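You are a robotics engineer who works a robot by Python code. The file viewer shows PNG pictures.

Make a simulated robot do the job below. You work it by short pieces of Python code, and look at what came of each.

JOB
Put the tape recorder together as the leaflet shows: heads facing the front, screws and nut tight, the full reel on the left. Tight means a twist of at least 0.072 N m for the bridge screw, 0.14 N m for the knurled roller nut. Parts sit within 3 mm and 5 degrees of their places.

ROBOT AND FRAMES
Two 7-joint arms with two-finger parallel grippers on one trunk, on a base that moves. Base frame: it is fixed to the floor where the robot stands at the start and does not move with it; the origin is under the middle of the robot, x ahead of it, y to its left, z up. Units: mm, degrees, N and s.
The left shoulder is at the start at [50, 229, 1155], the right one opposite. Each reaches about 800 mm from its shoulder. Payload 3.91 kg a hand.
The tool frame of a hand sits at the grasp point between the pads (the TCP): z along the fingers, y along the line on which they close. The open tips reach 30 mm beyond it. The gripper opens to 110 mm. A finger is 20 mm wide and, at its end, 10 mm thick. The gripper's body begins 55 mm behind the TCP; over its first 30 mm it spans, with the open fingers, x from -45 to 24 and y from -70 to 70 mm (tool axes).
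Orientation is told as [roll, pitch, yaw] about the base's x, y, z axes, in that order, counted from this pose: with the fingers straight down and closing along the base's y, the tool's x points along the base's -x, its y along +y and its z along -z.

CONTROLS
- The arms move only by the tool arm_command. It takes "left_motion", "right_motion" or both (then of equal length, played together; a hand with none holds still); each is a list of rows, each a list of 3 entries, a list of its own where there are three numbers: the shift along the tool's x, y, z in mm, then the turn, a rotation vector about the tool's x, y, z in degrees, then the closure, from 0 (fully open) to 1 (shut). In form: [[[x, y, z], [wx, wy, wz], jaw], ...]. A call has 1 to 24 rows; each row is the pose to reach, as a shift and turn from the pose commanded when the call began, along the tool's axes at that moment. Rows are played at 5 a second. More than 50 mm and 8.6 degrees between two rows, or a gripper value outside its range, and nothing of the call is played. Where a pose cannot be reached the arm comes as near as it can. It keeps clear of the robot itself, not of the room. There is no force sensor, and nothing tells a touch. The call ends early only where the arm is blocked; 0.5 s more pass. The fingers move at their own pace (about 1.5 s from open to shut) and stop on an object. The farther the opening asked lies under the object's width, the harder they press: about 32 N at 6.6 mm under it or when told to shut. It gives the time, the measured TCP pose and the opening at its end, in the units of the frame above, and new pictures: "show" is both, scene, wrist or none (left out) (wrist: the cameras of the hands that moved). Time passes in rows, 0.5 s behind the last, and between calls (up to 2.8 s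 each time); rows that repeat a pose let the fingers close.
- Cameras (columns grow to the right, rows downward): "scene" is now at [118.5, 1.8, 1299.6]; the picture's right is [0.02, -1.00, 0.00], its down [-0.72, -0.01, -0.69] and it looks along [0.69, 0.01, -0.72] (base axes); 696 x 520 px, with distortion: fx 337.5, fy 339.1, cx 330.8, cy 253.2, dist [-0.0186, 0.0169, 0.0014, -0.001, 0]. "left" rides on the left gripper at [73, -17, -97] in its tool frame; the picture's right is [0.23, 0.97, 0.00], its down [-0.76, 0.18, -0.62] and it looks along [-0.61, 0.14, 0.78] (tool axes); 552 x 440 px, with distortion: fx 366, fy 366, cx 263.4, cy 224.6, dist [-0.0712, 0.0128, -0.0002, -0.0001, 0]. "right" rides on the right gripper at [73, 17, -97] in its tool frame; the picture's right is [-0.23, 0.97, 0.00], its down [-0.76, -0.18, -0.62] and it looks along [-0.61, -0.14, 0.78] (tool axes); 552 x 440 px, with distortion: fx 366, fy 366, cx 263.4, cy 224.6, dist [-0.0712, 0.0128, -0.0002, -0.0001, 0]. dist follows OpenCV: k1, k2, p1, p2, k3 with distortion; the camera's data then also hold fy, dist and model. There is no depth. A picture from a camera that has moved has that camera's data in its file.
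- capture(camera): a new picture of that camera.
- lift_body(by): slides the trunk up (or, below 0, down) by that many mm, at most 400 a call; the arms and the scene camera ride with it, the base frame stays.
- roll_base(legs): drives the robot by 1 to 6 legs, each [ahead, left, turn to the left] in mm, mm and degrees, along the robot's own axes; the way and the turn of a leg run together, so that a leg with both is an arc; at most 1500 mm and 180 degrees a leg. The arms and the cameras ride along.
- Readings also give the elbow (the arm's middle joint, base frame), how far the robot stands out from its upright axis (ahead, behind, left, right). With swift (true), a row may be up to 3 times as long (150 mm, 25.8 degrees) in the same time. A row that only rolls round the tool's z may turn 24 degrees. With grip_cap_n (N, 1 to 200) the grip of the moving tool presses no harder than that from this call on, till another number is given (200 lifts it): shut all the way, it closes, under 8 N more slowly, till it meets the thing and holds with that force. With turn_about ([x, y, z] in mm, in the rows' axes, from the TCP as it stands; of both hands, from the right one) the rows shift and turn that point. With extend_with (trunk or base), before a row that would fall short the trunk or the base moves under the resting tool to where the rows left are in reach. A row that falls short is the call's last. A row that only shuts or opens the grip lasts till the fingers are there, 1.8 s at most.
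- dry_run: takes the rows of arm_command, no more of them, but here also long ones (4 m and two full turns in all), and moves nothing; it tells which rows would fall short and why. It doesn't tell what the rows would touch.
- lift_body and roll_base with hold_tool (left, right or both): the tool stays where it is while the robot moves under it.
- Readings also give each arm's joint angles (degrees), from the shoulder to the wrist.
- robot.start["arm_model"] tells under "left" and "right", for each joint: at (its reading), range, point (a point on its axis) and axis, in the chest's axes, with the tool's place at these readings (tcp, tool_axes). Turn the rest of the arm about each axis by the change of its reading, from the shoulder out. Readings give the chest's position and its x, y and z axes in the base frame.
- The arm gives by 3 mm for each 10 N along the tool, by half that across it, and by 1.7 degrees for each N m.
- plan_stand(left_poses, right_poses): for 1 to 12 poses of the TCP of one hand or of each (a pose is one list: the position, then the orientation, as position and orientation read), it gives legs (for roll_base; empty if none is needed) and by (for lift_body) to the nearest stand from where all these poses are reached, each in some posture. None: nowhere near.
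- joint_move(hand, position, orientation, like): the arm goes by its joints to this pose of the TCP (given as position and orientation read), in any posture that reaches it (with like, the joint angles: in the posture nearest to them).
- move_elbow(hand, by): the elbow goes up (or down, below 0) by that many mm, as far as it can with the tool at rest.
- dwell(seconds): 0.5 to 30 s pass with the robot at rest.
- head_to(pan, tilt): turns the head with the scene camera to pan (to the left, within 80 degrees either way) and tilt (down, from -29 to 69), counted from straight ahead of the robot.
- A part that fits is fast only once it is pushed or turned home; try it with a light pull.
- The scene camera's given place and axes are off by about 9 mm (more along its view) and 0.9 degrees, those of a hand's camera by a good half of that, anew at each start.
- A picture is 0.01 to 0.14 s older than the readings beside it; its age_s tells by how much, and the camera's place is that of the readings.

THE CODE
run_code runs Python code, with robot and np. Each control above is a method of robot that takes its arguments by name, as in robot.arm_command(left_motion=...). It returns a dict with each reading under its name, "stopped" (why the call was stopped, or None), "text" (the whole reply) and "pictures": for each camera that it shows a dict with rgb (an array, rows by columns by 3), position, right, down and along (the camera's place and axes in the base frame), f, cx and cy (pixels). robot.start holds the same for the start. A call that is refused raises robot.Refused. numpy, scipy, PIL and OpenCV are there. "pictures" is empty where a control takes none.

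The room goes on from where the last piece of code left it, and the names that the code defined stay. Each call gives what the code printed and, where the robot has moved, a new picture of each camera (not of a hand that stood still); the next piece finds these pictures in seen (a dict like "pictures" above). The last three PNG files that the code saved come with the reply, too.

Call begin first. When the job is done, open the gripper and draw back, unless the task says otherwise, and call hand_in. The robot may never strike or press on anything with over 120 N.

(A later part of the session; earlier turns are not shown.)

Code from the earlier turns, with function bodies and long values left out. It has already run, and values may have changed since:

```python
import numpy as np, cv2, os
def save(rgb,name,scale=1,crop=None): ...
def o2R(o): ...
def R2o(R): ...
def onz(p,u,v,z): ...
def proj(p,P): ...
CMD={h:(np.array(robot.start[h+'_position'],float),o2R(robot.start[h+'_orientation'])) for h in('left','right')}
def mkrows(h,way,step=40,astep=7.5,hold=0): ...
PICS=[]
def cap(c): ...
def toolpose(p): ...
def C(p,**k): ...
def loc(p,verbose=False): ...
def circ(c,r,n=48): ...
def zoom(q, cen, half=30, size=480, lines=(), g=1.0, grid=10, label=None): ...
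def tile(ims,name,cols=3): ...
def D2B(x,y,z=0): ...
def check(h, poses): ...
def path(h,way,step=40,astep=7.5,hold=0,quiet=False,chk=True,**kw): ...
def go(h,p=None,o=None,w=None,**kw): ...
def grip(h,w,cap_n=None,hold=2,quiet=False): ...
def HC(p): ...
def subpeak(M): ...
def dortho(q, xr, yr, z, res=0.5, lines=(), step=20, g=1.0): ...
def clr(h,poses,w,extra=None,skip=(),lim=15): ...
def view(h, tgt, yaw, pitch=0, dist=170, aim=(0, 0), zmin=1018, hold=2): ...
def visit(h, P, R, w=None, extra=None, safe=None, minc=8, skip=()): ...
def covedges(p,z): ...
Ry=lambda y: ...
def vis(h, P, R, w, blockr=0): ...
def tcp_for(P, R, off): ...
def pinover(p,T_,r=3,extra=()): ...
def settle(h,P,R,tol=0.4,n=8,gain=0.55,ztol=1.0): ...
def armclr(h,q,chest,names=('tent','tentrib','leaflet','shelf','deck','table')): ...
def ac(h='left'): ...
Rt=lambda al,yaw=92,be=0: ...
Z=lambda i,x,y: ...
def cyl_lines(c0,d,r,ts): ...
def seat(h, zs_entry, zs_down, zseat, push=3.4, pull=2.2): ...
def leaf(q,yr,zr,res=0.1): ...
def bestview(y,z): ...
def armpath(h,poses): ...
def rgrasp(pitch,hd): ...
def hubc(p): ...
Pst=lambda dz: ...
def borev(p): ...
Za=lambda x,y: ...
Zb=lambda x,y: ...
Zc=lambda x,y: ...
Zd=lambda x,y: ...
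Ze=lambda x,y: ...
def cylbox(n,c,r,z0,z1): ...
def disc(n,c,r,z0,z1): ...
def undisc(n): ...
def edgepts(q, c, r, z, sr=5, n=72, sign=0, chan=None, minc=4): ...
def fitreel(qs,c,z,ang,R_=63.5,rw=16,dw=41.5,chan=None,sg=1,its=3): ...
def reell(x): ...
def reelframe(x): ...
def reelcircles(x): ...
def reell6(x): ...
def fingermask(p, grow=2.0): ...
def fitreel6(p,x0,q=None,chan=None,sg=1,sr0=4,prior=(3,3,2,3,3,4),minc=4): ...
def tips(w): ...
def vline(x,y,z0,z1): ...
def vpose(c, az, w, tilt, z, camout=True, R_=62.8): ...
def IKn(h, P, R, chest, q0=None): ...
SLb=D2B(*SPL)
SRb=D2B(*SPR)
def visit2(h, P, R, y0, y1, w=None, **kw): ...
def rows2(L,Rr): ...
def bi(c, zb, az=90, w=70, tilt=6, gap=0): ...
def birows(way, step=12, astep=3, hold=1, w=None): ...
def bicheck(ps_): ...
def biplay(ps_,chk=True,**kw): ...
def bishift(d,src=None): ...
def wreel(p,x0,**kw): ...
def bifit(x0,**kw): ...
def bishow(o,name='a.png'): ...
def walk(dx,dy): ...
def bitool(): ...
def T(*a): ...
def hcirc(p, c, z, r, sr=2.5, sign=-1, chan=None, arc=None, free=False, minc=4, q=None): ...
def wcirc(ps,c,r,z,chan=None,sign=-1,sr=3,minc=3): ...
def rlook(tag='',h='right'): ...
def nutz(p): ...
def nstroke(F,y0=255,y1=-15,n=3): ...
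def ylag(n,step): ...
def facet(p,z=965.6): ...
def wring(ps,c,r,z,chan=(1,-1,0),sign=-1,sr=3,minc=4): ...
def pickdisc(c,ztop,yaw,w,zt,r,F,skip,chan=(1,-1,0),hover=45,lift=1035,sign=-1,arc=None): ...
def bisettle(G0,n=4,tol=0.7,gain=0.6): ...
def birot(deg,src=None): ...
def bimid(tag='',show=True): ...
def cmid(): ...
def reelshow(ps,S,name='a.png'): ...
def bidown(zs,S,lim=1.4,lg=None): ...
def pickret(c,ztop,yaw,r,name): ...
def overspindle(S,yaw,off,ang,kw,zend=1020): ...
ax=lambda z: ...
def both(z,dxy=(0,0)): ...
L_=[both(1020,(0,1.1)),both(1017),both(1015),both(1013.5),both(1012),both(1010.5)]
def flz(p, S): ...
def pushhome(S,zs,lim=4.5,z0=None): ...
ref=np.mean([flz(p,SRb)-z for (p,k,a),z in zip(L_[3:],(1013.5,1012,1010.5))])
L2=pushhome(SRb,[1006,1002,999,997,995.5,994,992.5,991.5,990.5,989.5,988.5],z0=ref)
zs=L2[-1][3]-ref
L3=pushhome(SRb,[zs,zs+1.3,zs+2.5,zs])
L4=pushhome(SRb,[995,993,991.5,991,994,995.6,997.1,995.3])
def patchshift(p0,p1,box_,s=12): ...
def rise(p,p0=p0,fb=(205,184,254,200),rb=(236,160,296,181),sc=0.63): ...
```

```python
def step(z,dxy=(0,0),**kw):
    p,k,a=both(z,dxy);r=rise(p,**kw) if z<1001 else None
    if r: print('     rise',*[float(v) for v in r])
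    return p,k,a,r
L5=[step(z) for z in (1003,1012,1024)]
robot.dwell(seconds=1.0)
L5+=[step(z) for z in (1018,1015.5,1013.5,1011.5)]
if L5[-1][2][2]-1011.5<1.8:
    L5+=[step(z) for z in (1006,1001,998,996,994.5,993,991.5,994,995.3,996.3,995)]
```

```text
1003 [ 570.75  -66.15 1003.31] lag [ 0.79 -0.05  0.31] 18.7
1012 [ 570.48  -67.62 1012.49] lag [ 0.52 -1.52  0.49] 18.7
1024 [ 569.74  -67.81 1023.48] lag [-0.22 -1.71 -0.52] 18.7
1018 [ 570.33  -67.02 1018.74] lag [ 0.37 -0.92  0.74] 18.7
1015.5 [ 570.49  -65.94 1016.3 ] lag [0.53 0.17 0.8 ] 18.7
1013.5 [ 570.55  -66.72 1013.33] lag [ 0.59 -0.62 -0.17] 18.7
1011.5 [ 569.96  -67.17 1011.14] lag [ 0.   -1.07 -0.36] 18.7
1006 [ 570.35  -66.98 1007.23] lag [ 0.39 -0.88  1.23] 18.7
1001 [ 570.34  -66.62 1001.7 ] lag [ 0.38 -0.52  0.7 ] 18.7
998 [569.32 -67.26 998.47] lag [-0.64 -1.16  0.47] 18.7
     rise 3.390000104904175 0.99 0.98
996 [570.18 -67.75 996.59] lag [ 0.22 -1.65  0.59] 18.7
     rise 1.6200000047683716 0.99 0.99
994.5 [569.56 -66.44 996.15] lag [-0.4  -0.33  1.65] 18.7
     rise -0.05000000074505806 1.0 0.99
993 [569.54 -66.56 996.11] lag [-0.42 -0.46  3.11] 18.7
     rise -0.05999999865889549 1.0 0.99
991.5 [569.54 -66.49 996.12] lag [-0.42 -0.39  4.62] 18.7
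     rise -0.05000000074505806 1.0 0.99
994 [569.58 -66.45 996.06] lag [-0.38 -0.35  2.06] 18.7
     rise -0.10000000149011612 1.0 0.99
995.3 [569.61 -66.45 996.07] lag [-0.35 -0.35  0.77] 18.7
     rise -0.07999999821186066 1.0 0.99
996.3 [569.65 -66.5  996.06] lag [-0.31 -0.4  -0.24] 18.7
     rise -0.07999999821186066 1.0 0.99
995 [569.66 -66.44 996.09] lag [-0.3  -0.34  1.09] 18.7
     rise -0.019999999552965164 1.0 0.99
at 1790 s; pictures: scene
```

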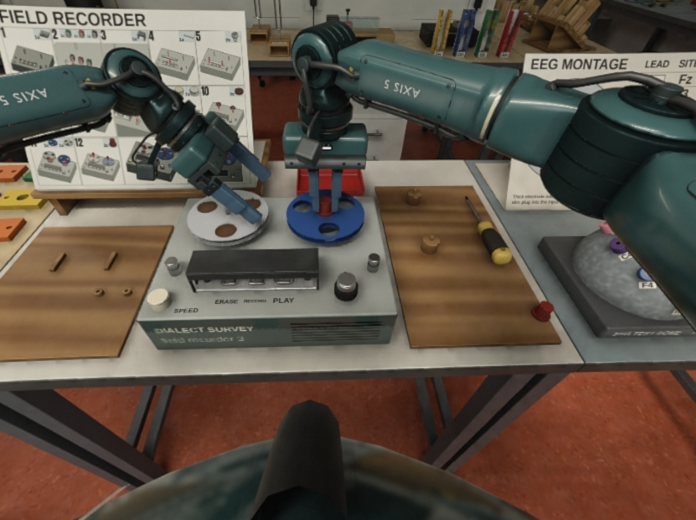

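```python
def seq(i0,i1,iref,cam='right'):
    p0=PICS[iref]
    for i in range(i0,i1+1):
        p=PICS[i]
        if p['cam']!=cam: continue
        a,m1=patchshift(p0,p,(263,228,287,248),16);b,m2=patchshift(p0,p,(250,166,294,192),4)
        print(i,'cmd z %.1f yaw %.0f'%(p['cmd'][0][2],R2o(p['cmd'][1])[2]),'tip du,dv',np.round(a,2),'%.2f'%m1,'bore',np.round(b,2),'rise %.2f'%(-(a[1]-b[1])/2.0))
seq(964,1008,972)
```

```text
964 cmd z 972.0 yaw -30 tip du,dv [ -0.25 -11.69] 0.82 bore [-0.02  0.02] rise 5.85
965 cmd z 969.0 yaw -30 tip du,dv [ 0.68 -6.09] 0.87 bore [ 0.03 -0.01] rise 3.04
966 cmd z 967.5 yaw -30 tip du,dv [ 0.52 -4.32] 0.93 bore [0.02 0.  ] rise 2.16
967 cmd z 966.0 yaw -30 tip du,dv [-0.08 -2.84] 0.96 bore [ 0.   -0.02] rise 1.41
968 cmd z 965.0 yaw -30 tip du,dv [ 0.2  -0.39] 0.99 bore [ 0.01 -0.04] rise 0.18
969 cmd z 964.0 yaw -30 tip du,dv [0.39 0.22] 0.99 bore [ 0.03 -0.05] rise -0.14
970 cmd z 963.0 yaw -30 tip du,dv [-0.   -0.03] 1.00 bore [-0.01 -0.03] rise -0.00
971 cmd z 962.0 yaw -30 tip du,dv [0.19 0.09] 1.00 bore [ 0.04 -0.03] rise -0.06
972 cmd z 961.0 yaw -30 tip du,dv [0.01 0.  ] 1.00 bore [ 0. -0.] rise -0.00
973 cmd z 966.2 yaw -30 tip du,dv [-0.02 -2.34] 0.98 bore [ 0.01 -0.16] rise 1.09
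974 cmd z 967.6 yaw -30 tip du,dv [ 0.14 -3.95] 0.94 bore [ 0.02 -0.13] rise 1.91
975 cmd z 965.2 yaw -30 tip du,dv [ 0.27 -1.26] 0.99 bore [ 0.05 -0.17] rise 0.54
976 cmd z 963.0 yaw -30 tip du,dv [ 0.51 -1.25] 0.99 bore [ 0.05 -0.17] rise 0.54
977 cmd z 961.0 yaw -30 tip du,dv [ 0.58 -1.23] 0.99 bore [ 0.05 -0.19] rise 0.52
978 cmd z 959.5 yaw -30 tip du,dv [ 0.67 -1.2 ] 0.99 bore [ 0.06 -0.17] rise 0.51
979 cmd z 958.3 yaw -30 tip du,dv [ 0.77 -1.09] 0.99 bore [ 0.07 -0.13] rise 0.48
980 cmd z 957.3 yaw -30 tip du,dv [ 0.76 -1.03] 0.99 bore [ 0.06 -0.08] rise 0.48
981 cmd z 961.0 yaw -30 tip du,dv [ 0.57 -1.08] 0.99 bore [ 0.06 -0.11] rise 0.49
982 cmd z 965.0 yaw -30 tip du,dv [ 0.44 -1.09] 0.99 bore [ 0.05 -0.09] rise 0.50
983 cmd z 966.5 yaw -30 tip du,dv [ 0.27 -1.25] 0.99 bore [ 0.08 -0.11] rise 0.57
984 cmd z 968.0 yaw -30 tip du,dv [ 0.24 -4.62] 0.93 bore [ 0.06 -0.03] rise 2.30
985 cmd z 965.3 yaw -30 tip du,dv [ 0.38 -1.28] 0.99 bore [ 0.05 -0.09] rise 0.59
986 cmd z 963.3 yaw 5 tip du,dv [ 0.77 -0.71] 0.78 bore [ 0.05 -0.09] rise 0.31
987 cmd z 963.3 yaw -30 tip du,dv [-0.01  0.37] 0.99 bore [0.01 0.15] rise -0.11
988 cmd z 963.3 yaw -65 tip du,dv [-0.25 -1.22] 0.68 bore [0.18 0.09] rise 0.66
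989 cmd z 963.3 yaw -100 tip du,dv [-0.3  -4.49] 0.49 bore [ 0.6  -0.49] rise 2.00
990 cmd z 963.3 yaw -30 tip du,dv [ 0.06 -0.47] 0.99 bore [0.04 0.02] rise 0.24
991 cmd z 965.5 yaw -30 tip du,dv [-0.26 -0.59] 0.99 bore [0.03 0.  ] rise 0.30
992 cmd z 966.5 yaw -30 tip du,dv [ 0.01 -1.67] 0.98 bore [ 0.04 -0.  ] rise 0.83
993 cmd z 967.5 yaw -30 tip du,dv [-0.54 -2.77] 0.96 bore [0.   0.13] rise 1.45
994 cmd z 968.5 yaw -30 tip du,dv [-0.26 -4.15] 0.93 bore [-0.    0.17] rise 2.16
995 cmd z 969.5 yaw -30 tip du,dv [-0.28 -6.37] 0.87 bore [0.03 0.18] rise 3.28
996 cmd z 970.5 yaw -30 tip du,dv [-0.4  -8.31] 0.82 bore [0.02 0.17] rise 4.24
997 cmd z 972.0 yaw -30 tip du,dv [ -0.24 -10.79] 0.81 bore [0.03 0.1 ] rise 5.45
998 cmd z 974.0 yaw -30 tip du,dv [ -0.89 -15.24] 0.88 bore [0.01 0.14] rise 7.69
999 cmd z 972.0 yaw -30 tip du,dv [ -0.37 -11.94] 0.83 bore [0.01 0.18] rise 6.06
1000 cmd z 970.5 yaw -30 tip du,dv [-0.28 -7.65] 0.84 bore [0.04 0.19] rise 3.92
1001 cmd z 969.5 yaw -30 tip du,dv [ 0.01 -5.56] 0.89 bore [0.03 0.12] rise 2.84
1002 cmd z 968.5 yaw -30 tip du,dv [-0.51 -5.35] 0.90 bore [0.  0.2] rise 2.77
1003 cmd z 967.5 yaw -30 tip du,dv [-0.32 -3.58] 0.95 bore [-0.    0.15] rise 1.87
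1004 cmd z 966.5 yaw -30 tip du,dv [-0.3  -1.49] 0.98 bore [0.03 0.08] rise 0.78
1005 cmd z 965.5 yaw -30 tip du,dv [-0.06 -0.05] 0.99 bore [0.06 0.08] rise 0.06
1006 cmd z 964.5 yaw -30 tip du,dv [-0.04  0.11] 1.00 bore [0.06 0.09] rise -0.01
1007 cmd z 963.0 yaw -30 tip du,dv [0.13 0.23] 1.00 bore [0.05 0.08] rise -0.07
1008 cmd z 965.3 yaw -30 tip du,dv [-0.2   0.13] 0.99 bore [0.02 0.1 ] rise -0.02
at 1790 s; pictures: none, as the robot has not moved
```

```python
seq(1026,1037,1034)
p0=PICS[1102];k0=PICS[1103]
for i in range(1092,1114,2):
    p=PICS[i];k=PICS[i+1]
    a,m1=patchshift(p0,p,(385,30,455,120),14);b,m2=patchshift(k0,k,(120,16,215,60),14)
    print(i,'cmd z %.1f'%((p['cmd'][0][2]+k['cmd'][0][2])/2),'left sees deck corner',np.round(a,2),'%.2f'%m1,'right sees platter',np.round(b,2),'%.2f'%m2)
X=onz(C(p0),440,105,933);print('px per mm rise, left',np.array(proj(C(p0),X-[0,0,1]))-proj(C(p0),X))
X=onz(C(k0),150,40,940);print('right',np.array(proj(C(k0),X-[0,0,1]))-proj(C(k0),X))
```

```text
1026 cmd z 980.0 yaw -20 tip du,dv [16. 16.] 0.00 bore [ 0.2 -0.2] rise -8.10
1027 cmd z 973.0 yaw -20 tip du,dv [  0.75 -16.  ] 0.00 bore [ 0.14 -0.04] rise 7.98
1028 cmd z 969.0 yaw -20 tip du,dv [  0.19 -10.3 ] 0.75 bore [0.03 0.05] rise 5.17
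1029 cmd z 967.0 yaw -20 tip du,dv [ 0.14 -4.97] 0.88 bore [0.03 0.05] rise 2.51
1030 cmd z 965.5 yaw -20 tip du,dv [ 0.1  -3.51] 0.93 bore [0.02 0.02] rise 1.76
1031 cmd z 964.0 yaw -20 tip du,dv [ 0.05 -0.15] 0.99 bore [ 0.01 -0.01] rise 0.07
1032 cmd z 962.5 yaw -20 tip du,dv [0.31 0.04] 1.00 bore [0.05 0.  ] rise -0.02
1033 cmd z 961.0 yaw -20 tip du,dv [ 0.12 -0.01] 1.00 bore [ 0.02 -0.01] rise 0.00
1034 cmd z 960.0 yaw -20 tip du,dv [ 0.01 -0.  ] 1.00 bore [ 0. -0.] rise -0.00
1035 cmd z 966.8 yaw -20 tip du,dv [ 0.15 -3.75] 0.92 bore [ 0.04 -0.  ] rise 1.87
1036 cmd z 968.2 yaw -20 tip du,dv [ 0.63 -5.91] 0.84 bore [0.05 0.05] rise 2.98
1037 cmd z 965.8 yaw -20 tip du,dv [ 0.71 -2.53] 0.96 bore [0.06 0.03] rise 1.28
1092 cmd z 973.0 left sees deck corner [-4.74 -5.94] 0.98 right sees platter [ 2.48 -4.48] 1.00
1094 cmd z 970.5 left sees deck corner [-2.33 -2.47] 0.99 right sees platter [ 1.48 -2.95] 1.00
1096 cmd z 969.0 left sees deck corner [-0.55 -0.29] 0.99 right sees platter [ 0.24 -1.71] 1.00
1098 cmd z 968.0 left sees deck corner [0.15 0.05] 0.99 right sees platter [ 0.53 -0.44] 1.00
1100 cmd z 967.0 left sees deck corner [ 0.06 -0.01] 1.00 right sees platter [ 0.32 -0.2 ] 1.00
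1102 cmd z 966.0 left sees deck corner [ 0. -0.] 1.00 right sees platter [0. 0.] 1.00
1104 cmd z 967.7 left sees deck corner [ 0.29 -0.09] 1.00 right sees platter [0.11 0.06] 1.00
1106 cmd z 968.7 left sees deck corner [ 0.32 -0.47] 0.99 right sees platter [ 0.47 -0.45] 1.00
1108 cmd z 969.7 left sees deck corner [ 0.15 -0.7 ] 0.99 right sees platter [ 0.62 -1.69] 1.00
1110 cmd z 970.7 left sees deck corner [-1.16 -2.33] 0.99 right sees platter [ 0.96 -3.06] 1.00
1112 cmd z 967.1 left sees deck corner [0.25 0.07] 1.00 right sees platter [-0.11 -0.29] 1.00
px per mm rise, left [-0.96 -1.29]
right [ 0.62 -0.97]
at 1790 s; pictures: none, as the robot has not moved
```

```python
go('right',np.r_[CMD['right'][0][:2],994.3],hold=1,quiet=True,chk=False)
grip('right',34,hold=3,quiet=True);go('right',np.r_[CMD['right'][0][:2],1045],hold=1,quiet=True,step=12,chk=False)
p=cap('left');im=zoom(C(p),SRb-[0,0,8],half=40,size=600,g=0.7,lines=[circ(np.r_[SRb[:2],958.3],13.8),circ(np.r_[SRb[:2],981.7],9.8)]);save(im,'b.png')
cylbox('spR',SRb,14,933,983)
go('left',CMD['left'][0]+[0,30,50],hold=0,quiet=True);go('left',[470,200,1075],o2R([0,0,-90]),hold=0,quiet=True)
print([(y,clr('right',[(np.array([443,-410.8,895.]),Ry(y),0)],34,skip=['ret2','matR','table'],lim=30)) for y in (-20,-60,-90,-180)])
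go('right',[450,-380,1045],Ry(-40),hold=0,quiet=True)
z0,fR=pickret([442.5,-409.8],880.9,-40,9.86,'ret2')
```

```text
[(-20, (8.8, ('body', 'phantom2'))), (-60, (21.8, ('body', 'phantom2'))), (-90, (30, None)), (-180, (11.9, ('body', 'phantom2')))]
[ 440.5 -408.2  929.6] (array([ 3.51, -0.32,  9.86]), 0.05, 47)
[ 443.4 -412.5  914.2] (array([-1.48,  0.07,  9.86]), 0.05, 47)
[ 444.1 -410.6  895.9] (array([-1.02, -0.65,  9.86]), 0.01, 47)
[ 441.8 -411.   895.9] (array([ 0.41, -0.03,  9.86]), 0.02, 47)
[ 441.8 -411.   895.8] (array([ 0.39, -0.02,  9.86]), 0.0, 47)
[ 441.4 -411.5  895.1] (array([-0.06,  0.65,  9.86]), 0.01, 47)
right pos [ 443.3 -411.6  894.5] ori [ -0.1  -0.2 -40.4] open 18.8 err [-0.82 -0.04  1.18] t 1804.8 stopped None
-13.89293785940788 (array([-0.44, -0.32,  9.86]), 0.0, 22)
(array([-0.23, -0.1 ,  9.86]), 0.09, 23) 18.8
at 1807 s; pictures: scene, right, left, b.png, a.png
```

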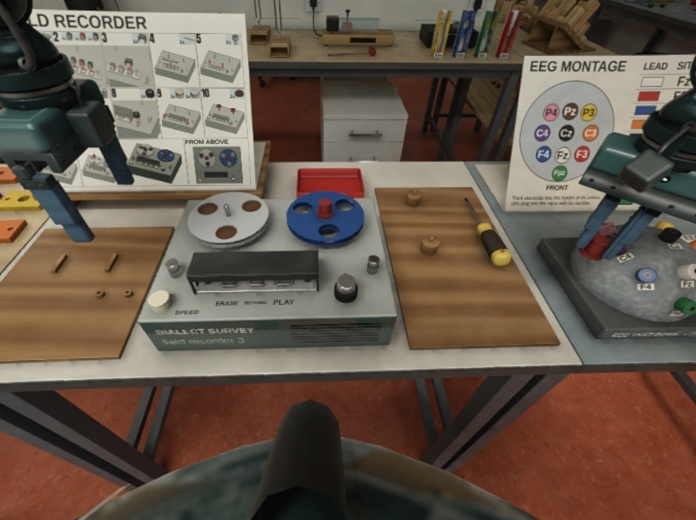

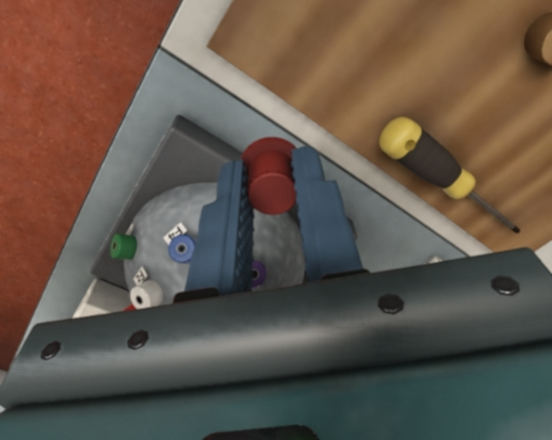

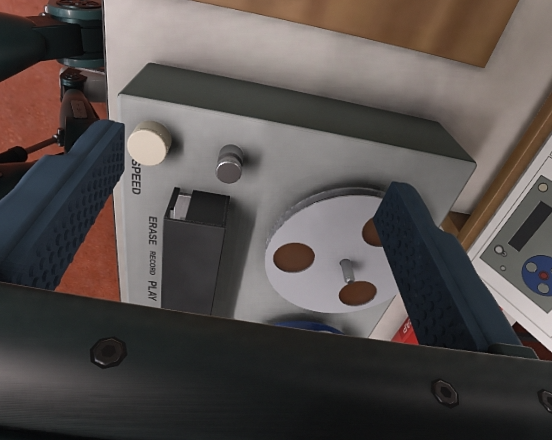

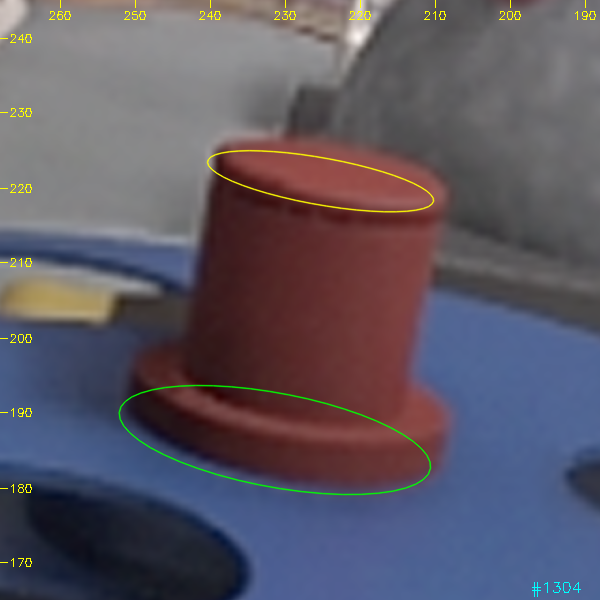

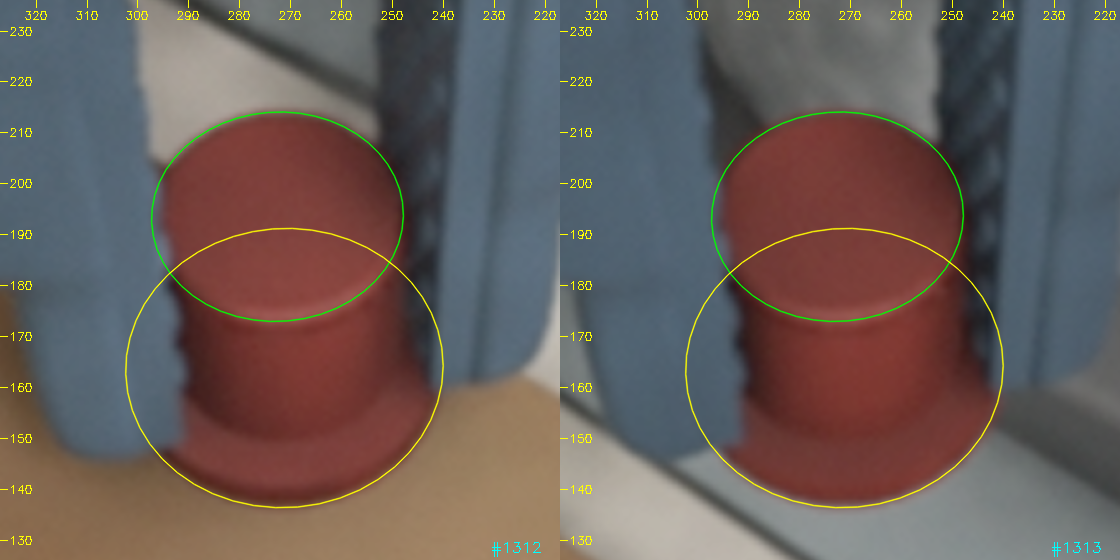

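```python
go('right',[480,-230,1060],Ry(-5),hold=0,quiet=True)
go('left',[480,130,1075],hold=0,quiet=True);ac()
walk(15,80);ac()
PLv,RLv=np.array([570,206,1005.]),o2R([0,-40,-90])
way=[(PLv+[0,10,40],RLv,100),(PLv,RLv,100)];ps_=mkrows('left',[(a,b,None) for a,b,c in way],step=10);c_=clr('left',ps_,100,lim=30);ca=armpath('left',ps_);print(c_,ca)
if c_[0]>10 and ca[0]>30:
    path('left',way,hold=1);ac()
    k,xr=overspindle(SLb,0,[-0.3,-0.3],66.7,{},zend=1024);p=cap('left');a=toolpose(k)[0]
    tile([zoom(C(p),SLb,half=35,size=700,g=0.7,grid=5),zoom(HC(k),[0,0,-52],half=35,size=700,g=0.7,grid=5,lines=[circ([-0.3,-0.3,958.3-a[2]],3.75),circ([-0.3,-0.3,-36.5],13.7)])],'b.png')
```

```text
arm (177, 'elbow', 'tent') elbow [288.8, 361.3, 1260.0] j [116.0, 43.1, -105.9, 99.8, -71.0, 89.3, 143.9]
walked [16.1 80.8 -0.5] None [36.3, 15.1, -0.2] [1.0, 0.0011, -0.0001]
arm (125, 'elbow', 'tent') elbow [305.5, 444.0, 1261.4] j [115.9, 43.3, -105.9, 99.9, -71.1, 89.2, 143.8]
(30, None) (30, 'elbow', 'tent', 13)
at 1811 s; pictures: scene, right, left
```

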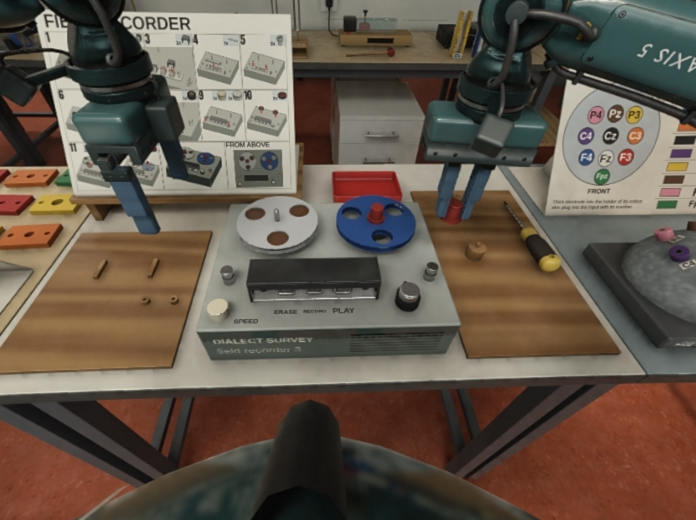

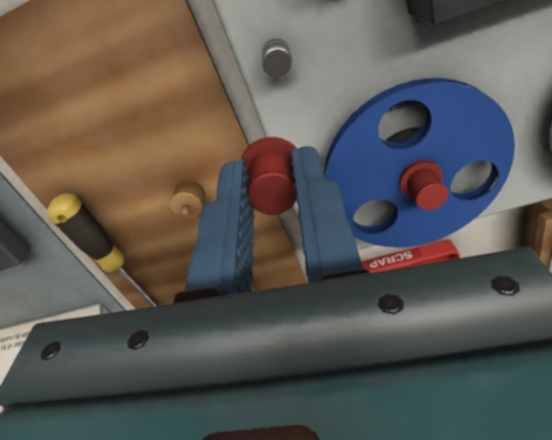

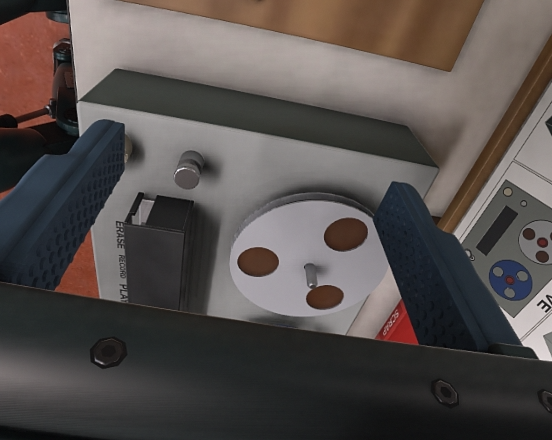

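```python
PLv,RLv=np.array([570,200,1015.]),o2R([0,-31,-90])
way=[(PLv+[0,5,30],RLv,100),(PLv,RLv,100)];ps_=mkrows('left',[(a,b,None) for a,b,c in way],step=10);c_=clr('left',ps_,100,lim=30);ca=armpath('left',ps_);print(c_,ca)
if c_[0]>10 and ca[0]>40:
    path('left',way,hold=1);ac()
    k,xr=overspindle(SLb,0,[-0.3,-0.3],66.7,{},zend=1024);p=cap('left');a=toolpose(k)[0];ac()
    tile([zoom(C(p),SLb,half=35,size=700,g=0.7,grid=5),zoom(HC(k),[0,0,-52],half=35,size=700,g=0.7,grid=5,lines=[circ([-0.3,-0.3,958.3-a[2]],3.75),circ([-0.3,-0.3,-36.5],13.7)])],'b.png')
```

```text
(30, None) (52, 'elbow', 'tent', 12)
left pos [ 569.5  200.2 1013. ] ori [ -0.2 -31.  -90.1] open 100.0 err [-0.5  0.2 -2. ] t 1812.6 stopped None
arm (50, 'elbow', 'tent') elbow [311.4, 457.2, 1182.1] j [96.8, 46.4, -97.6, 82.1, -58.4, 71.2, 120.1]
right reel [564.61  89.39 956.87  -0.17  -0.22  66.82] 0.09 171 | reel-TCP [  -0.87   -0.59 -105.54] open 18.8 lag [0.5 0.7 0.4]
right reel [563.9   89.09 957.46  -0.03  -0.37  66.8 ] 0.01 161 | reel-TCP [ -0.78  -0.52 -78.93] open 18.8 lag [0.2 0.6 1.4]
right reel [563.77  88.89 957.63  -0.12  -0.34  66.79] 0.06 152 | reel-TCP [ -0.97   0.09 -69.34] open 18.8 lag [ 0.6 -0.1  1. ]
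right reel [564.34  88.74 956.76   0.01  -0.44  66.77] 0.04 152 | reel-TCP [  0.    -0.75 -67.03] open 18.8 lag [ 0.6  0.4 -0.2]
right reel [563.64  89.64 957.93  -0.14  -0.46  66.74] 0.01 152 | reel-TCP [ -1.     0.14 -67.03] open 18.8 lag [0.7 0.7 1. ]
right reel [563.77  88.61 957.79   0.11  -0.4   66.73] 0.07 152 | reel-TCP [ -0.03   0.26 -67.92] open 18.8 lag [ 0.3 -0.7  1.7]
right reel [564.04  89.46 956.92  -0.01  -0.34  66.77] 0.07 152 | reel-TCP [ -0.06  -0.77 -68.  ] open 18.8 lag [0.4 0.8 0.9]
left to go [ 0.24 -0.47] height over reel 68.0
arm (50, 'elbow', 'tent') elbow [311.4, 457.2, 1182.1] j [96.8, 46.4, -97.6, 82.1, -58.5, 71.2, 120.2]
at 1818 s; pictures: scene, right, left, a.png, b.png
```

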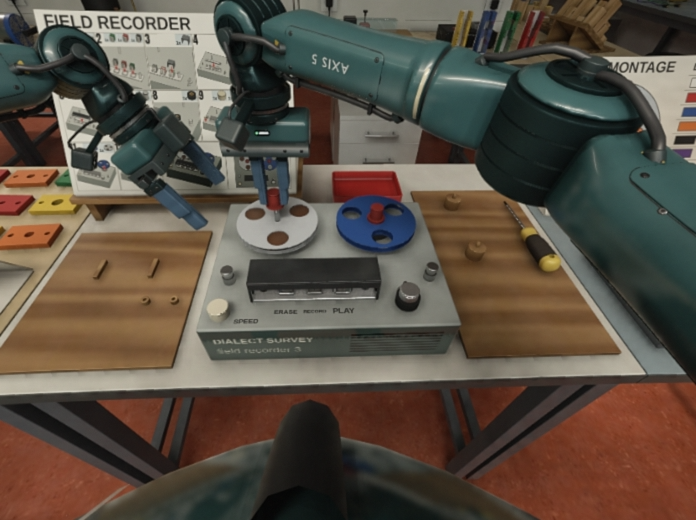

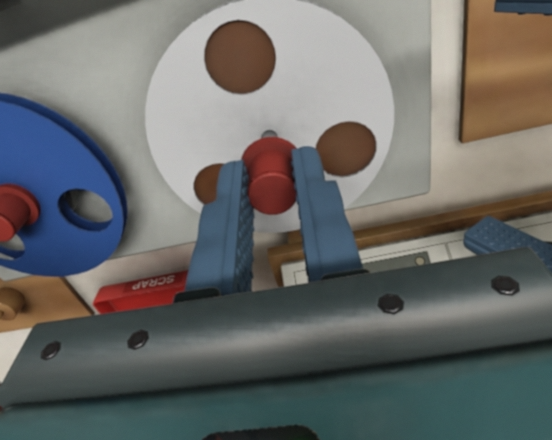

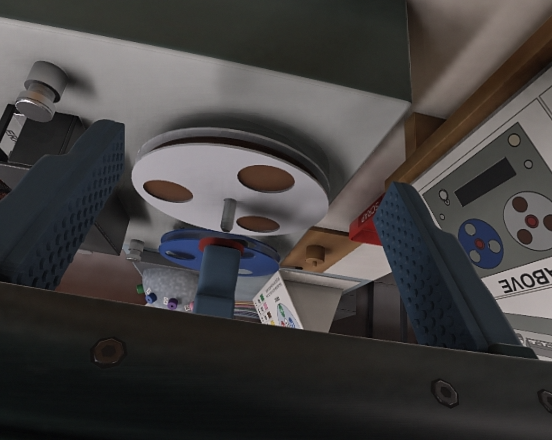

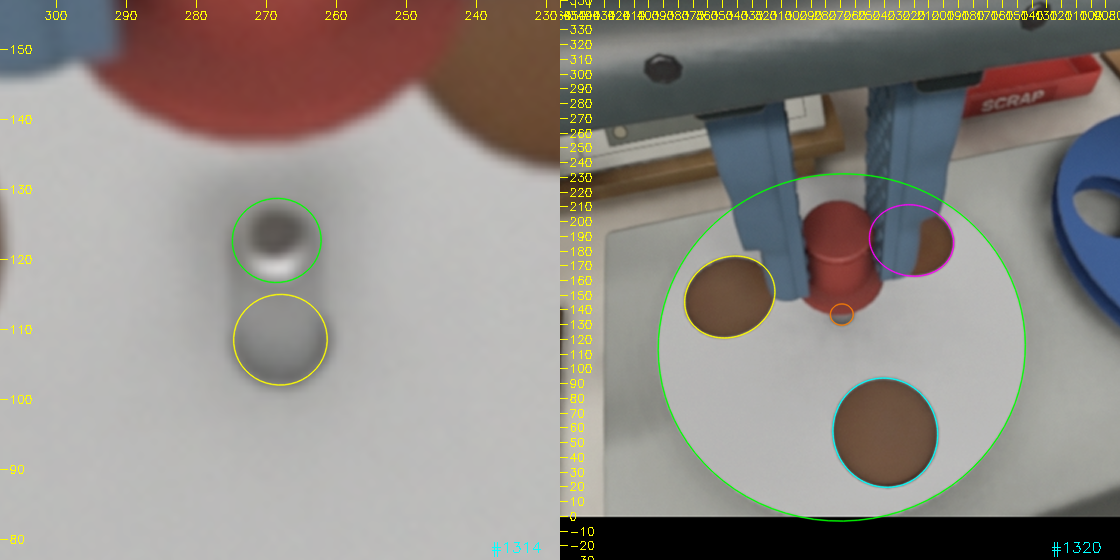

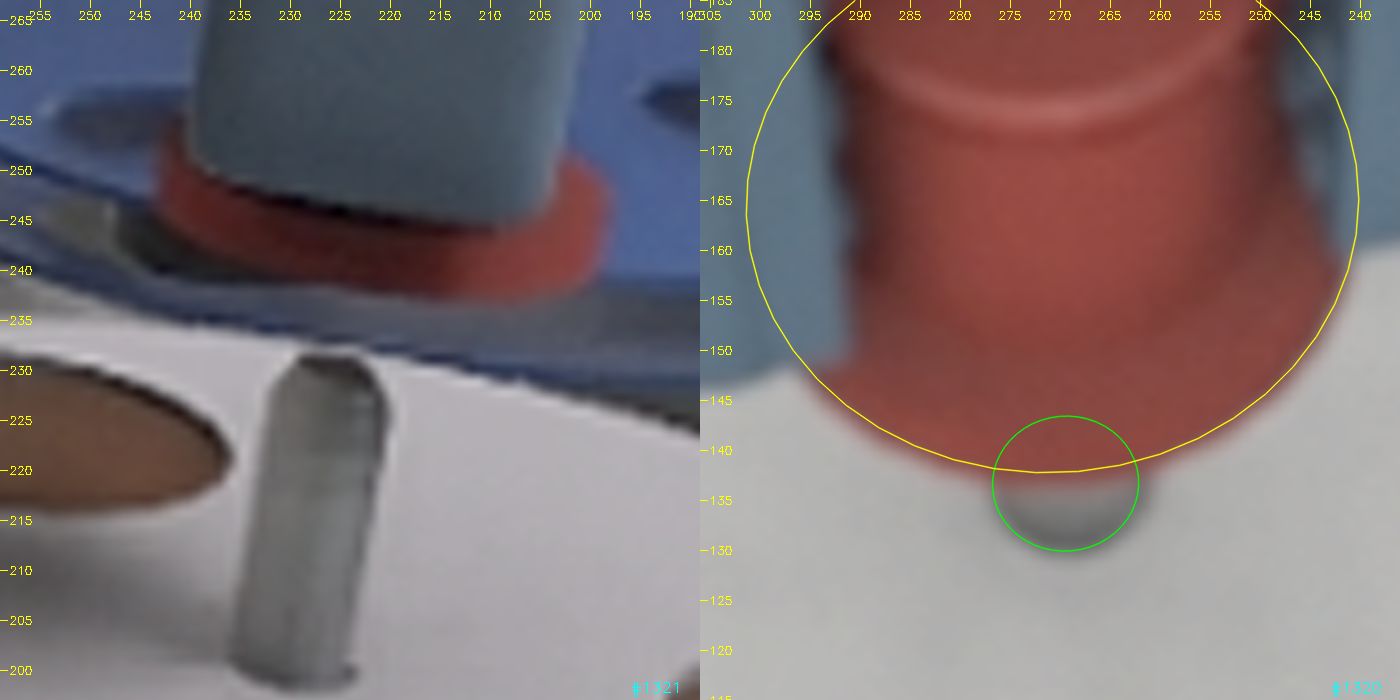

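```python
xf=np.r_[SLb[:2],958,0,0,66.7]
def step2(z,dxy=(0,0)):
    go('right',np.r_[CMD['right'][0][:2]+dxy,z],hold=1,quiet=True,chk=False,step=4);p=cap('left');k=cap('right');a=toolpose(k)[0]
    x,res,n=fitreel6(k,xf,q=C(k),prior=(3,3,3,0.3,0.3,1));d=x[:3]-a;print(z,'reel-TCP',np.round(d,2),'lag %.2f'%(957.4-d[2]-z),'read',np.round(a,1),res);return p,k,d,957.4-d[2]-z
L6=[step2(1021,(0.8,-0.25)),step2(1018)]
tile([zoom(C(p),SLb,half=30,size=600,g=0.7,grid=5) for p,k,d,l in L6],'a.png',3)
```

```text
1021 reel-TCP [ -1.12   0.28 -64.62] lag 1.02 read [ 565.    88.9 1021.8] 0.08
1018 reel-TCP [ -2.09   0.39 -62.34] lag 1.74 read [ 567.5   88.3 1019.3] 0.09
at 1819 s; pictures: scene, right, a.png
```

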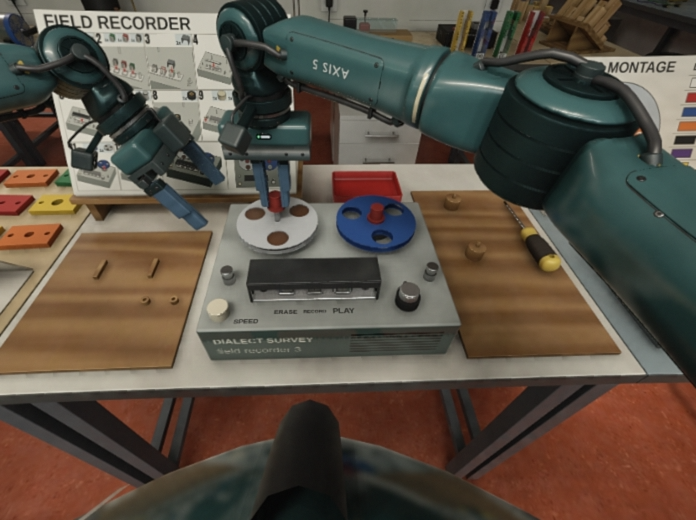

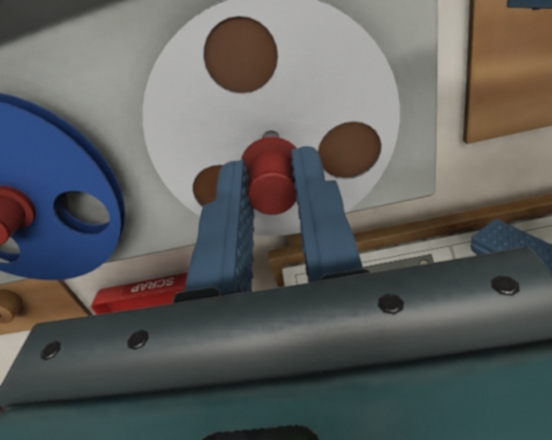

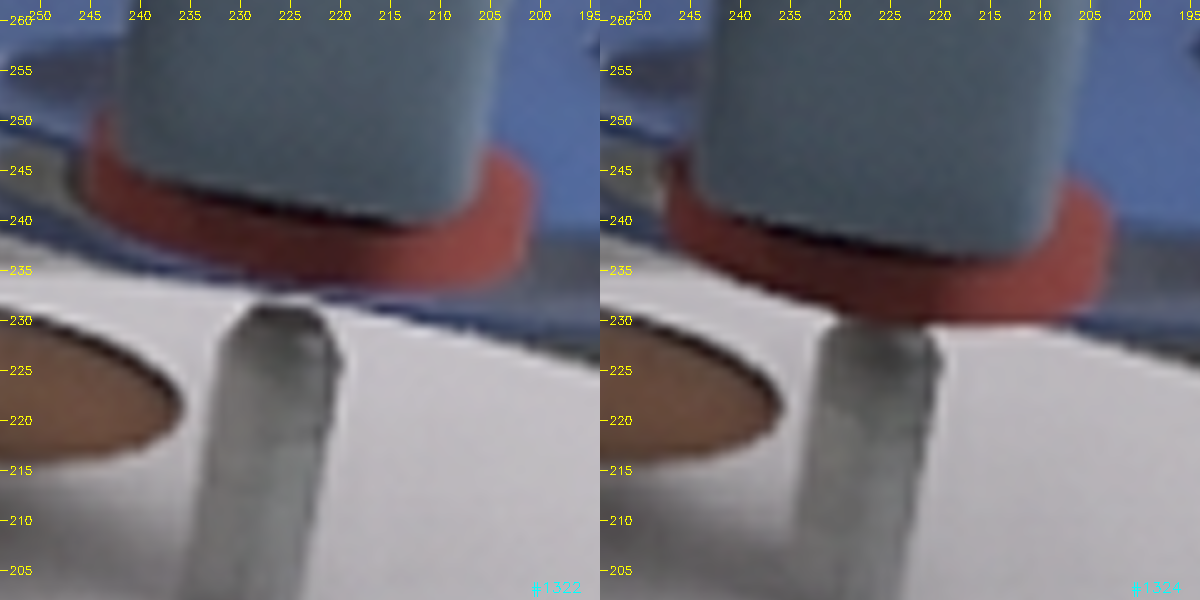

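```python
goal=np.array([-1.15,-0.3]);d=L6[-1][2];okk=True
for z in (1017,1016,1014.5,1013,1011.5,1010):
    L6.append(step2(z,np.clip(0.55*(d[:2]-goal),-0.6,0.6)));d=L6[-1][2]
    if L6[-1][3]>3.0: okk=False;print('held');break
if okk:
    for z in (1005,1000,997.5,996,994.5,993,991.5,990.5):
        L6.append(step2(z))
        if L6[-1][3]>5: break
tile([zoom(C(p),SLb-[0,0,8],half=35,size=400,g=0.7) for p,k,d,l in L6[-6:]],'a.png',3)
```

```text
1017 reel-TCP [ -1.14  -0.68 -61.  ] lag 1.40 read [ 565.3   89.7 1018.3] 0.01
1016 reel-TCP [ -1.08  -0.75 -59.99] lag 1.39 read [ 565.2   89.6 1018.2] 0.09
1014.5 reel-TCP [ -1.08  -0.71 -58.9 ] lag 1.80 read [ 565.5   89.6 1015.5] 0.09
1013 reel-TCP [ -1.15  -0.62 -57.47] lag 1.87 read [ 564.9   89.6 1014.8] 0.09
1011.5 reel-TCP [ -1.21  -0.72 -55.9 ] lag 1.80 read [ 564.8   89.6 1012.9] 0.09
1010 reel-TCP [ -0.65  -0.58 -54.56] lag 1.96 read [ 564.9   89.5 1011.7] 0.08
1005 reel-TCP [ -0.8   -0.48 -48.95] lag 1.35 read [ 564.2   89.6 1005.4] 0.07
1000 reel-TCP [ -0.73   0.02 -43.69] lag 1.09 read [ 565.3   88.9 1001.3] 0.09
997.5 reel-TCP [ -0.9    0.21 -42.02] lag 1.92 read [565.6  89.3 999.1] 0.09
996 reel-TCP [ -0.87   0.24 -41.09] lag 2.49 read [564.1  88.2 998.5] 0.09
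994.5 reel-TCP [ -0.91   0.3  -39.97] lag 2.87 read [565.   88.7 997.5] 0.09
993 reel-TCP [ -0.65   0.42 -38.71] lag 3.11 read [564.7  88.  995.6] 0.09
991.5 reel-TCP [ -0.92  -0.14 -37.42] lag 3.32 read [565.2  88.5 994.5] 0.09
990.5 reel-TCP [ -0.88  -0.16 -37.45] lag 4.35 read [565.2  88.5 994.5] 0.09
at 1827 s; pictures: scene, right, a.png
```

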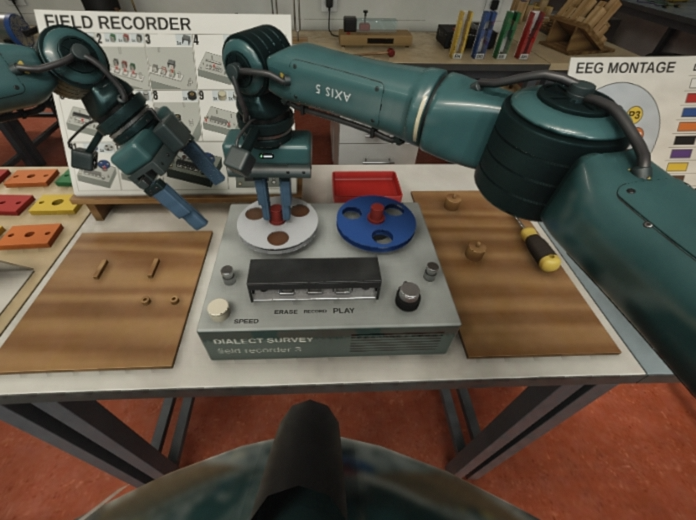

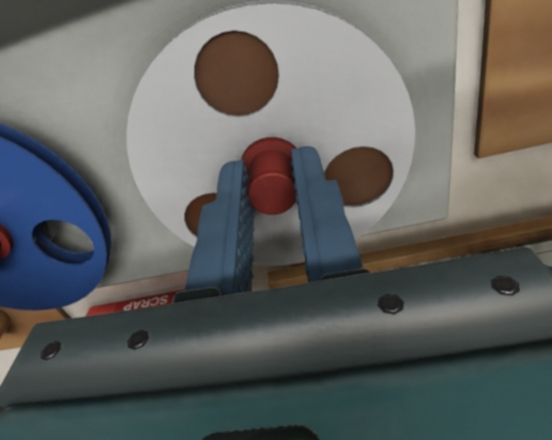

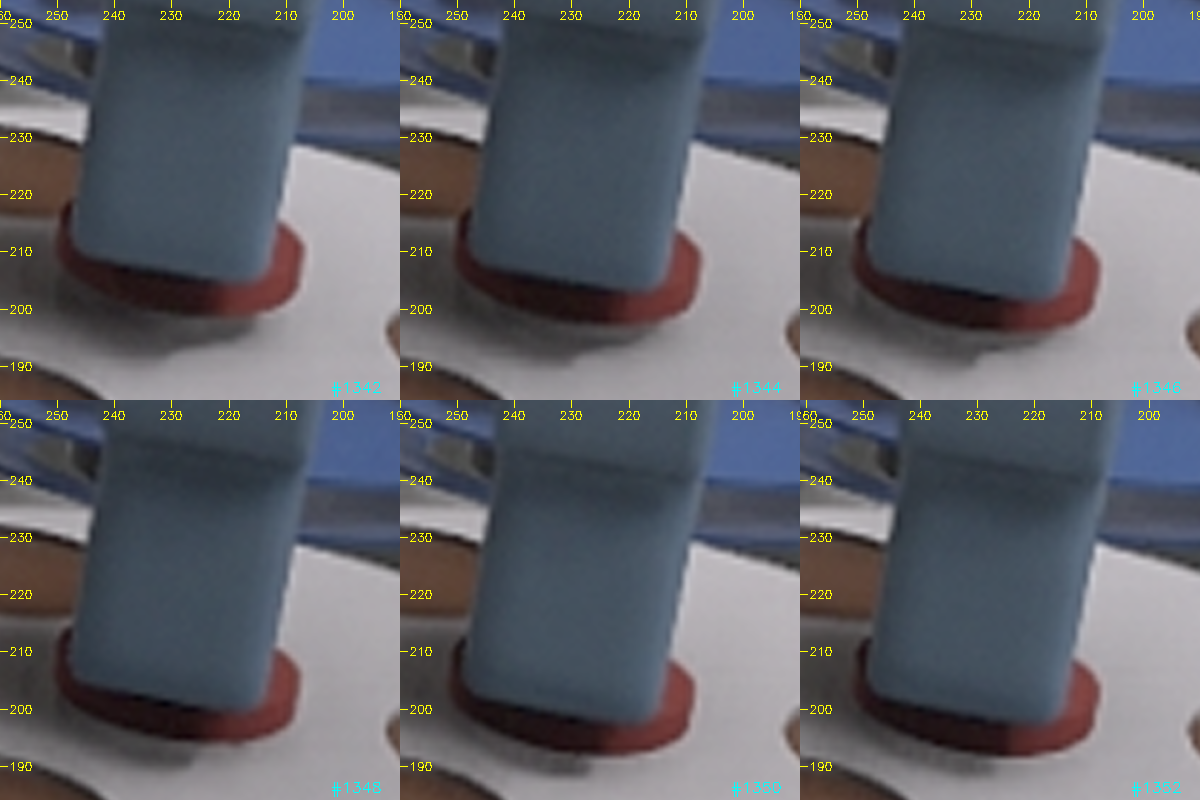

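```python
L7=[step2(z) for z in (989,992,993.3,994.2,995.1,992.8)]
p0=L7[0][0]
print([rise(p,p0,fb=(205,194,254,210),rb=(150,178,200,205),sc=0.63) for p,k,d,l in L7])
```

```text
989 reel-TCP [ -0.76  -0.15 -37.44] lag 5.84 read [565.3  88.6 994.8] 0.1
992 reel-TCP [ -0.81  -0.16 -37.45] lag 2.85 read [565.3  88.6 994.8] 0.09
993.3 reel-TCP [ -0.82  -0.19 -37.43] lag 1.53 read [565.4  88.7 994.8] 0.09
994.2 reel-TCP [ -0.86  -0.2  -37.45] lag 0.65 read [565.1  88.5 994.5] 0.1
995.1 reel-TCP [ -0.89  -0.29 -37.43] lag -0.27 read [565.2  88.5 994.5] 0.09
992.8 reel-TCP [ -0.87  -0.28 -37.43] lag 2.03 read [565.2  88.5 994.5] 0.09
[(np.float32(0.01), 1.0, 1.0), (np.float32(0.02), 1.0, 1.0), (np.float32(0.04), 1.0, 1.0), (np.float32(0.05), 1.0, 1.0), (np.float32(0.05), 1.0, 1.0), (np.float32(-0.01), 1.0, 1.0)]
at 1831 s; pictures: scene
```

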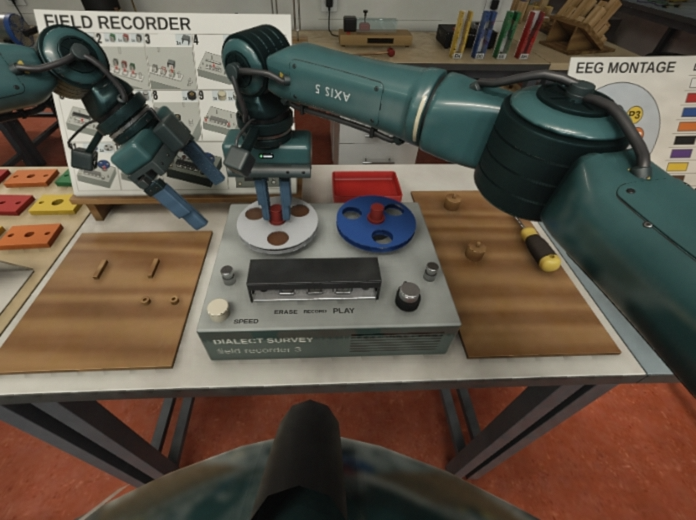

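```python
L8=[step2(z) for z in (995.6,992.8)]
if abs(L8[0][2][2]+37.44)<0.15:
    grip('right',34,hold=3,quiet=True);L8+=[step2(z) for z in (992.8,994.2,995.6)]
    go('right',np.r_[CMD['right'][0][:2],1050],hold=1,quiet=True,step=12,chk=False)
    p=cap('left');cylbox('spL',SLb,14,933,983)
    save(zoom(C(p),SLb-[0,0,8],half=110,size=880,g=0.7,lines=[circ(np.r_[SLb[:2],958.3],13.8),circ(np.r_[SLb[:2],981.7],9.8)]),'a.png')
```

```text
995.6 reel-TCP [ -0.89  -0.28 -37.44] lag -0.76 read [565.2  88.5 994.5] 0.08
992.8 reel-TCP [ -0.82  -0.26 -37.39] lag 1.99 read [565.1  88.5 994.5] 0.09
992.8 reel-TCP [  0.32   0.74 -36.41] lag 1.01 read [563.9  88.  994. ] 0.09
994.2 reel-TCP [ -0.74   1.44 -37.85] lag 1.05 read [564.4  88.6 996.1] 0.09
995.6 reel-TCP [ -0.01   1.23 -39.41] lag 1.21 read [564.1  87.1 996.4] 0.09
at 1836 s; pictures: scene, right, a.png
```

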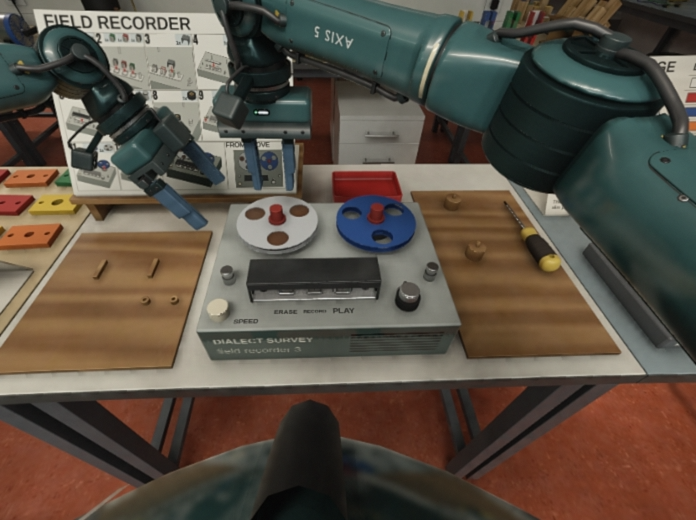

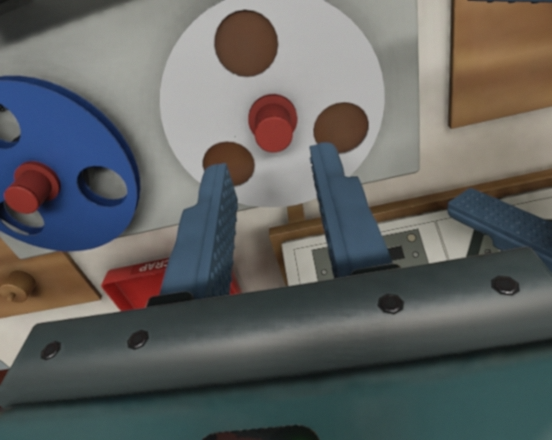

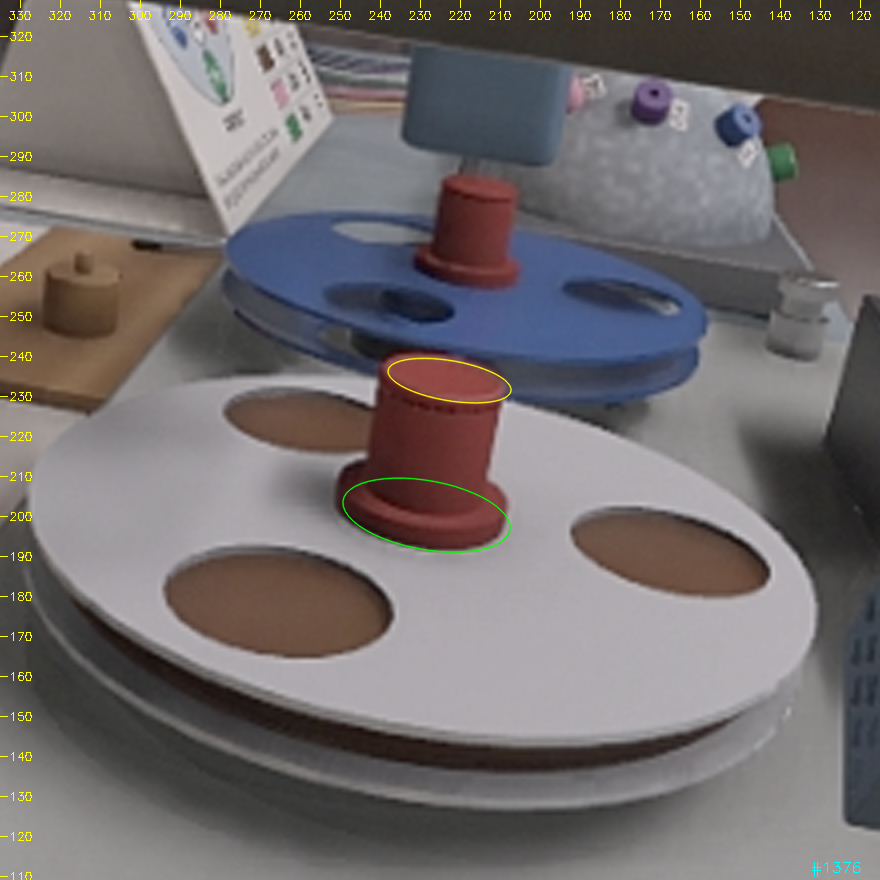

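```python
go('right',[400,-320,1090],Ry(-30),w=100,hold=0,quiet=True)
go('left',[520,190,1075],o2R([0,0,-90]),hold=0,quiet=True);ac()
pv1=visit2('left',np.array([440,10,1130.]),o2R([0,28,0]),270,0,w=110,quiet=True);print(C(pv1)['position'],C(pv1)['along'])
P,R=view('left',D2B(70,-20,20),0,28,dist=400,aim=(0,30));print(P,check('left',[(P,R,0)])[1][:200])
pv2=visit('left',P,R,w=110);ac()
save(dortho(loc(pv2),(-90,220),(-215,175),25,res=0.35,g=0.8),'a.png')
```

```text
arm (128, 'elbow', 'tent') elbow [323.4, 420.9, 1261.8] j [113.6, 38.0, -104.9, 93.5, -71.6, 88.8, 142.9]
[ 422.58   -3.23 1242.33] [ 0.16  0.14 -0.98]
[ 538.58  -21.27 1236.34] left hand would fall short: row 1 (row 1: joint 3, 6 at its end (1 is at the shoulder); short by 64.0 mm and 0.0 degrees; no clear posture reaches the last pose from here; it does with the base 71.0 m
Traceback (most recent call last):
  File "code343", line 5, in <module>
    pv2=visit('left',P,R,w=110);ac()
  File "code182", line 27, in visit
    path(h,way,hold=2,quiet=True);return cap(h)
    ~~~~^^^^^^^^^^^^^^^^^^^^^^^^^
  File "code26", line 13, in path
    if not ok: raise Halt('dry run: '+t)
               ^^^^^^^^^^^^^^^^^^^^^^^^^
Halt: dry run: left hand would fall short: row 3, 4, 5, 6 (row 3: joint 3, 6 at its end (1 is at the shoulder); short by 25.0 mm and 0.0 degrees; no clear posture reaches the last pose from here; it does with the base 71.0 mm ahead and -71.0 to the left; with extend_with the robot looks for a place from which the rows are in reach)
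at 1851 s; pictures: scene, right, left
```

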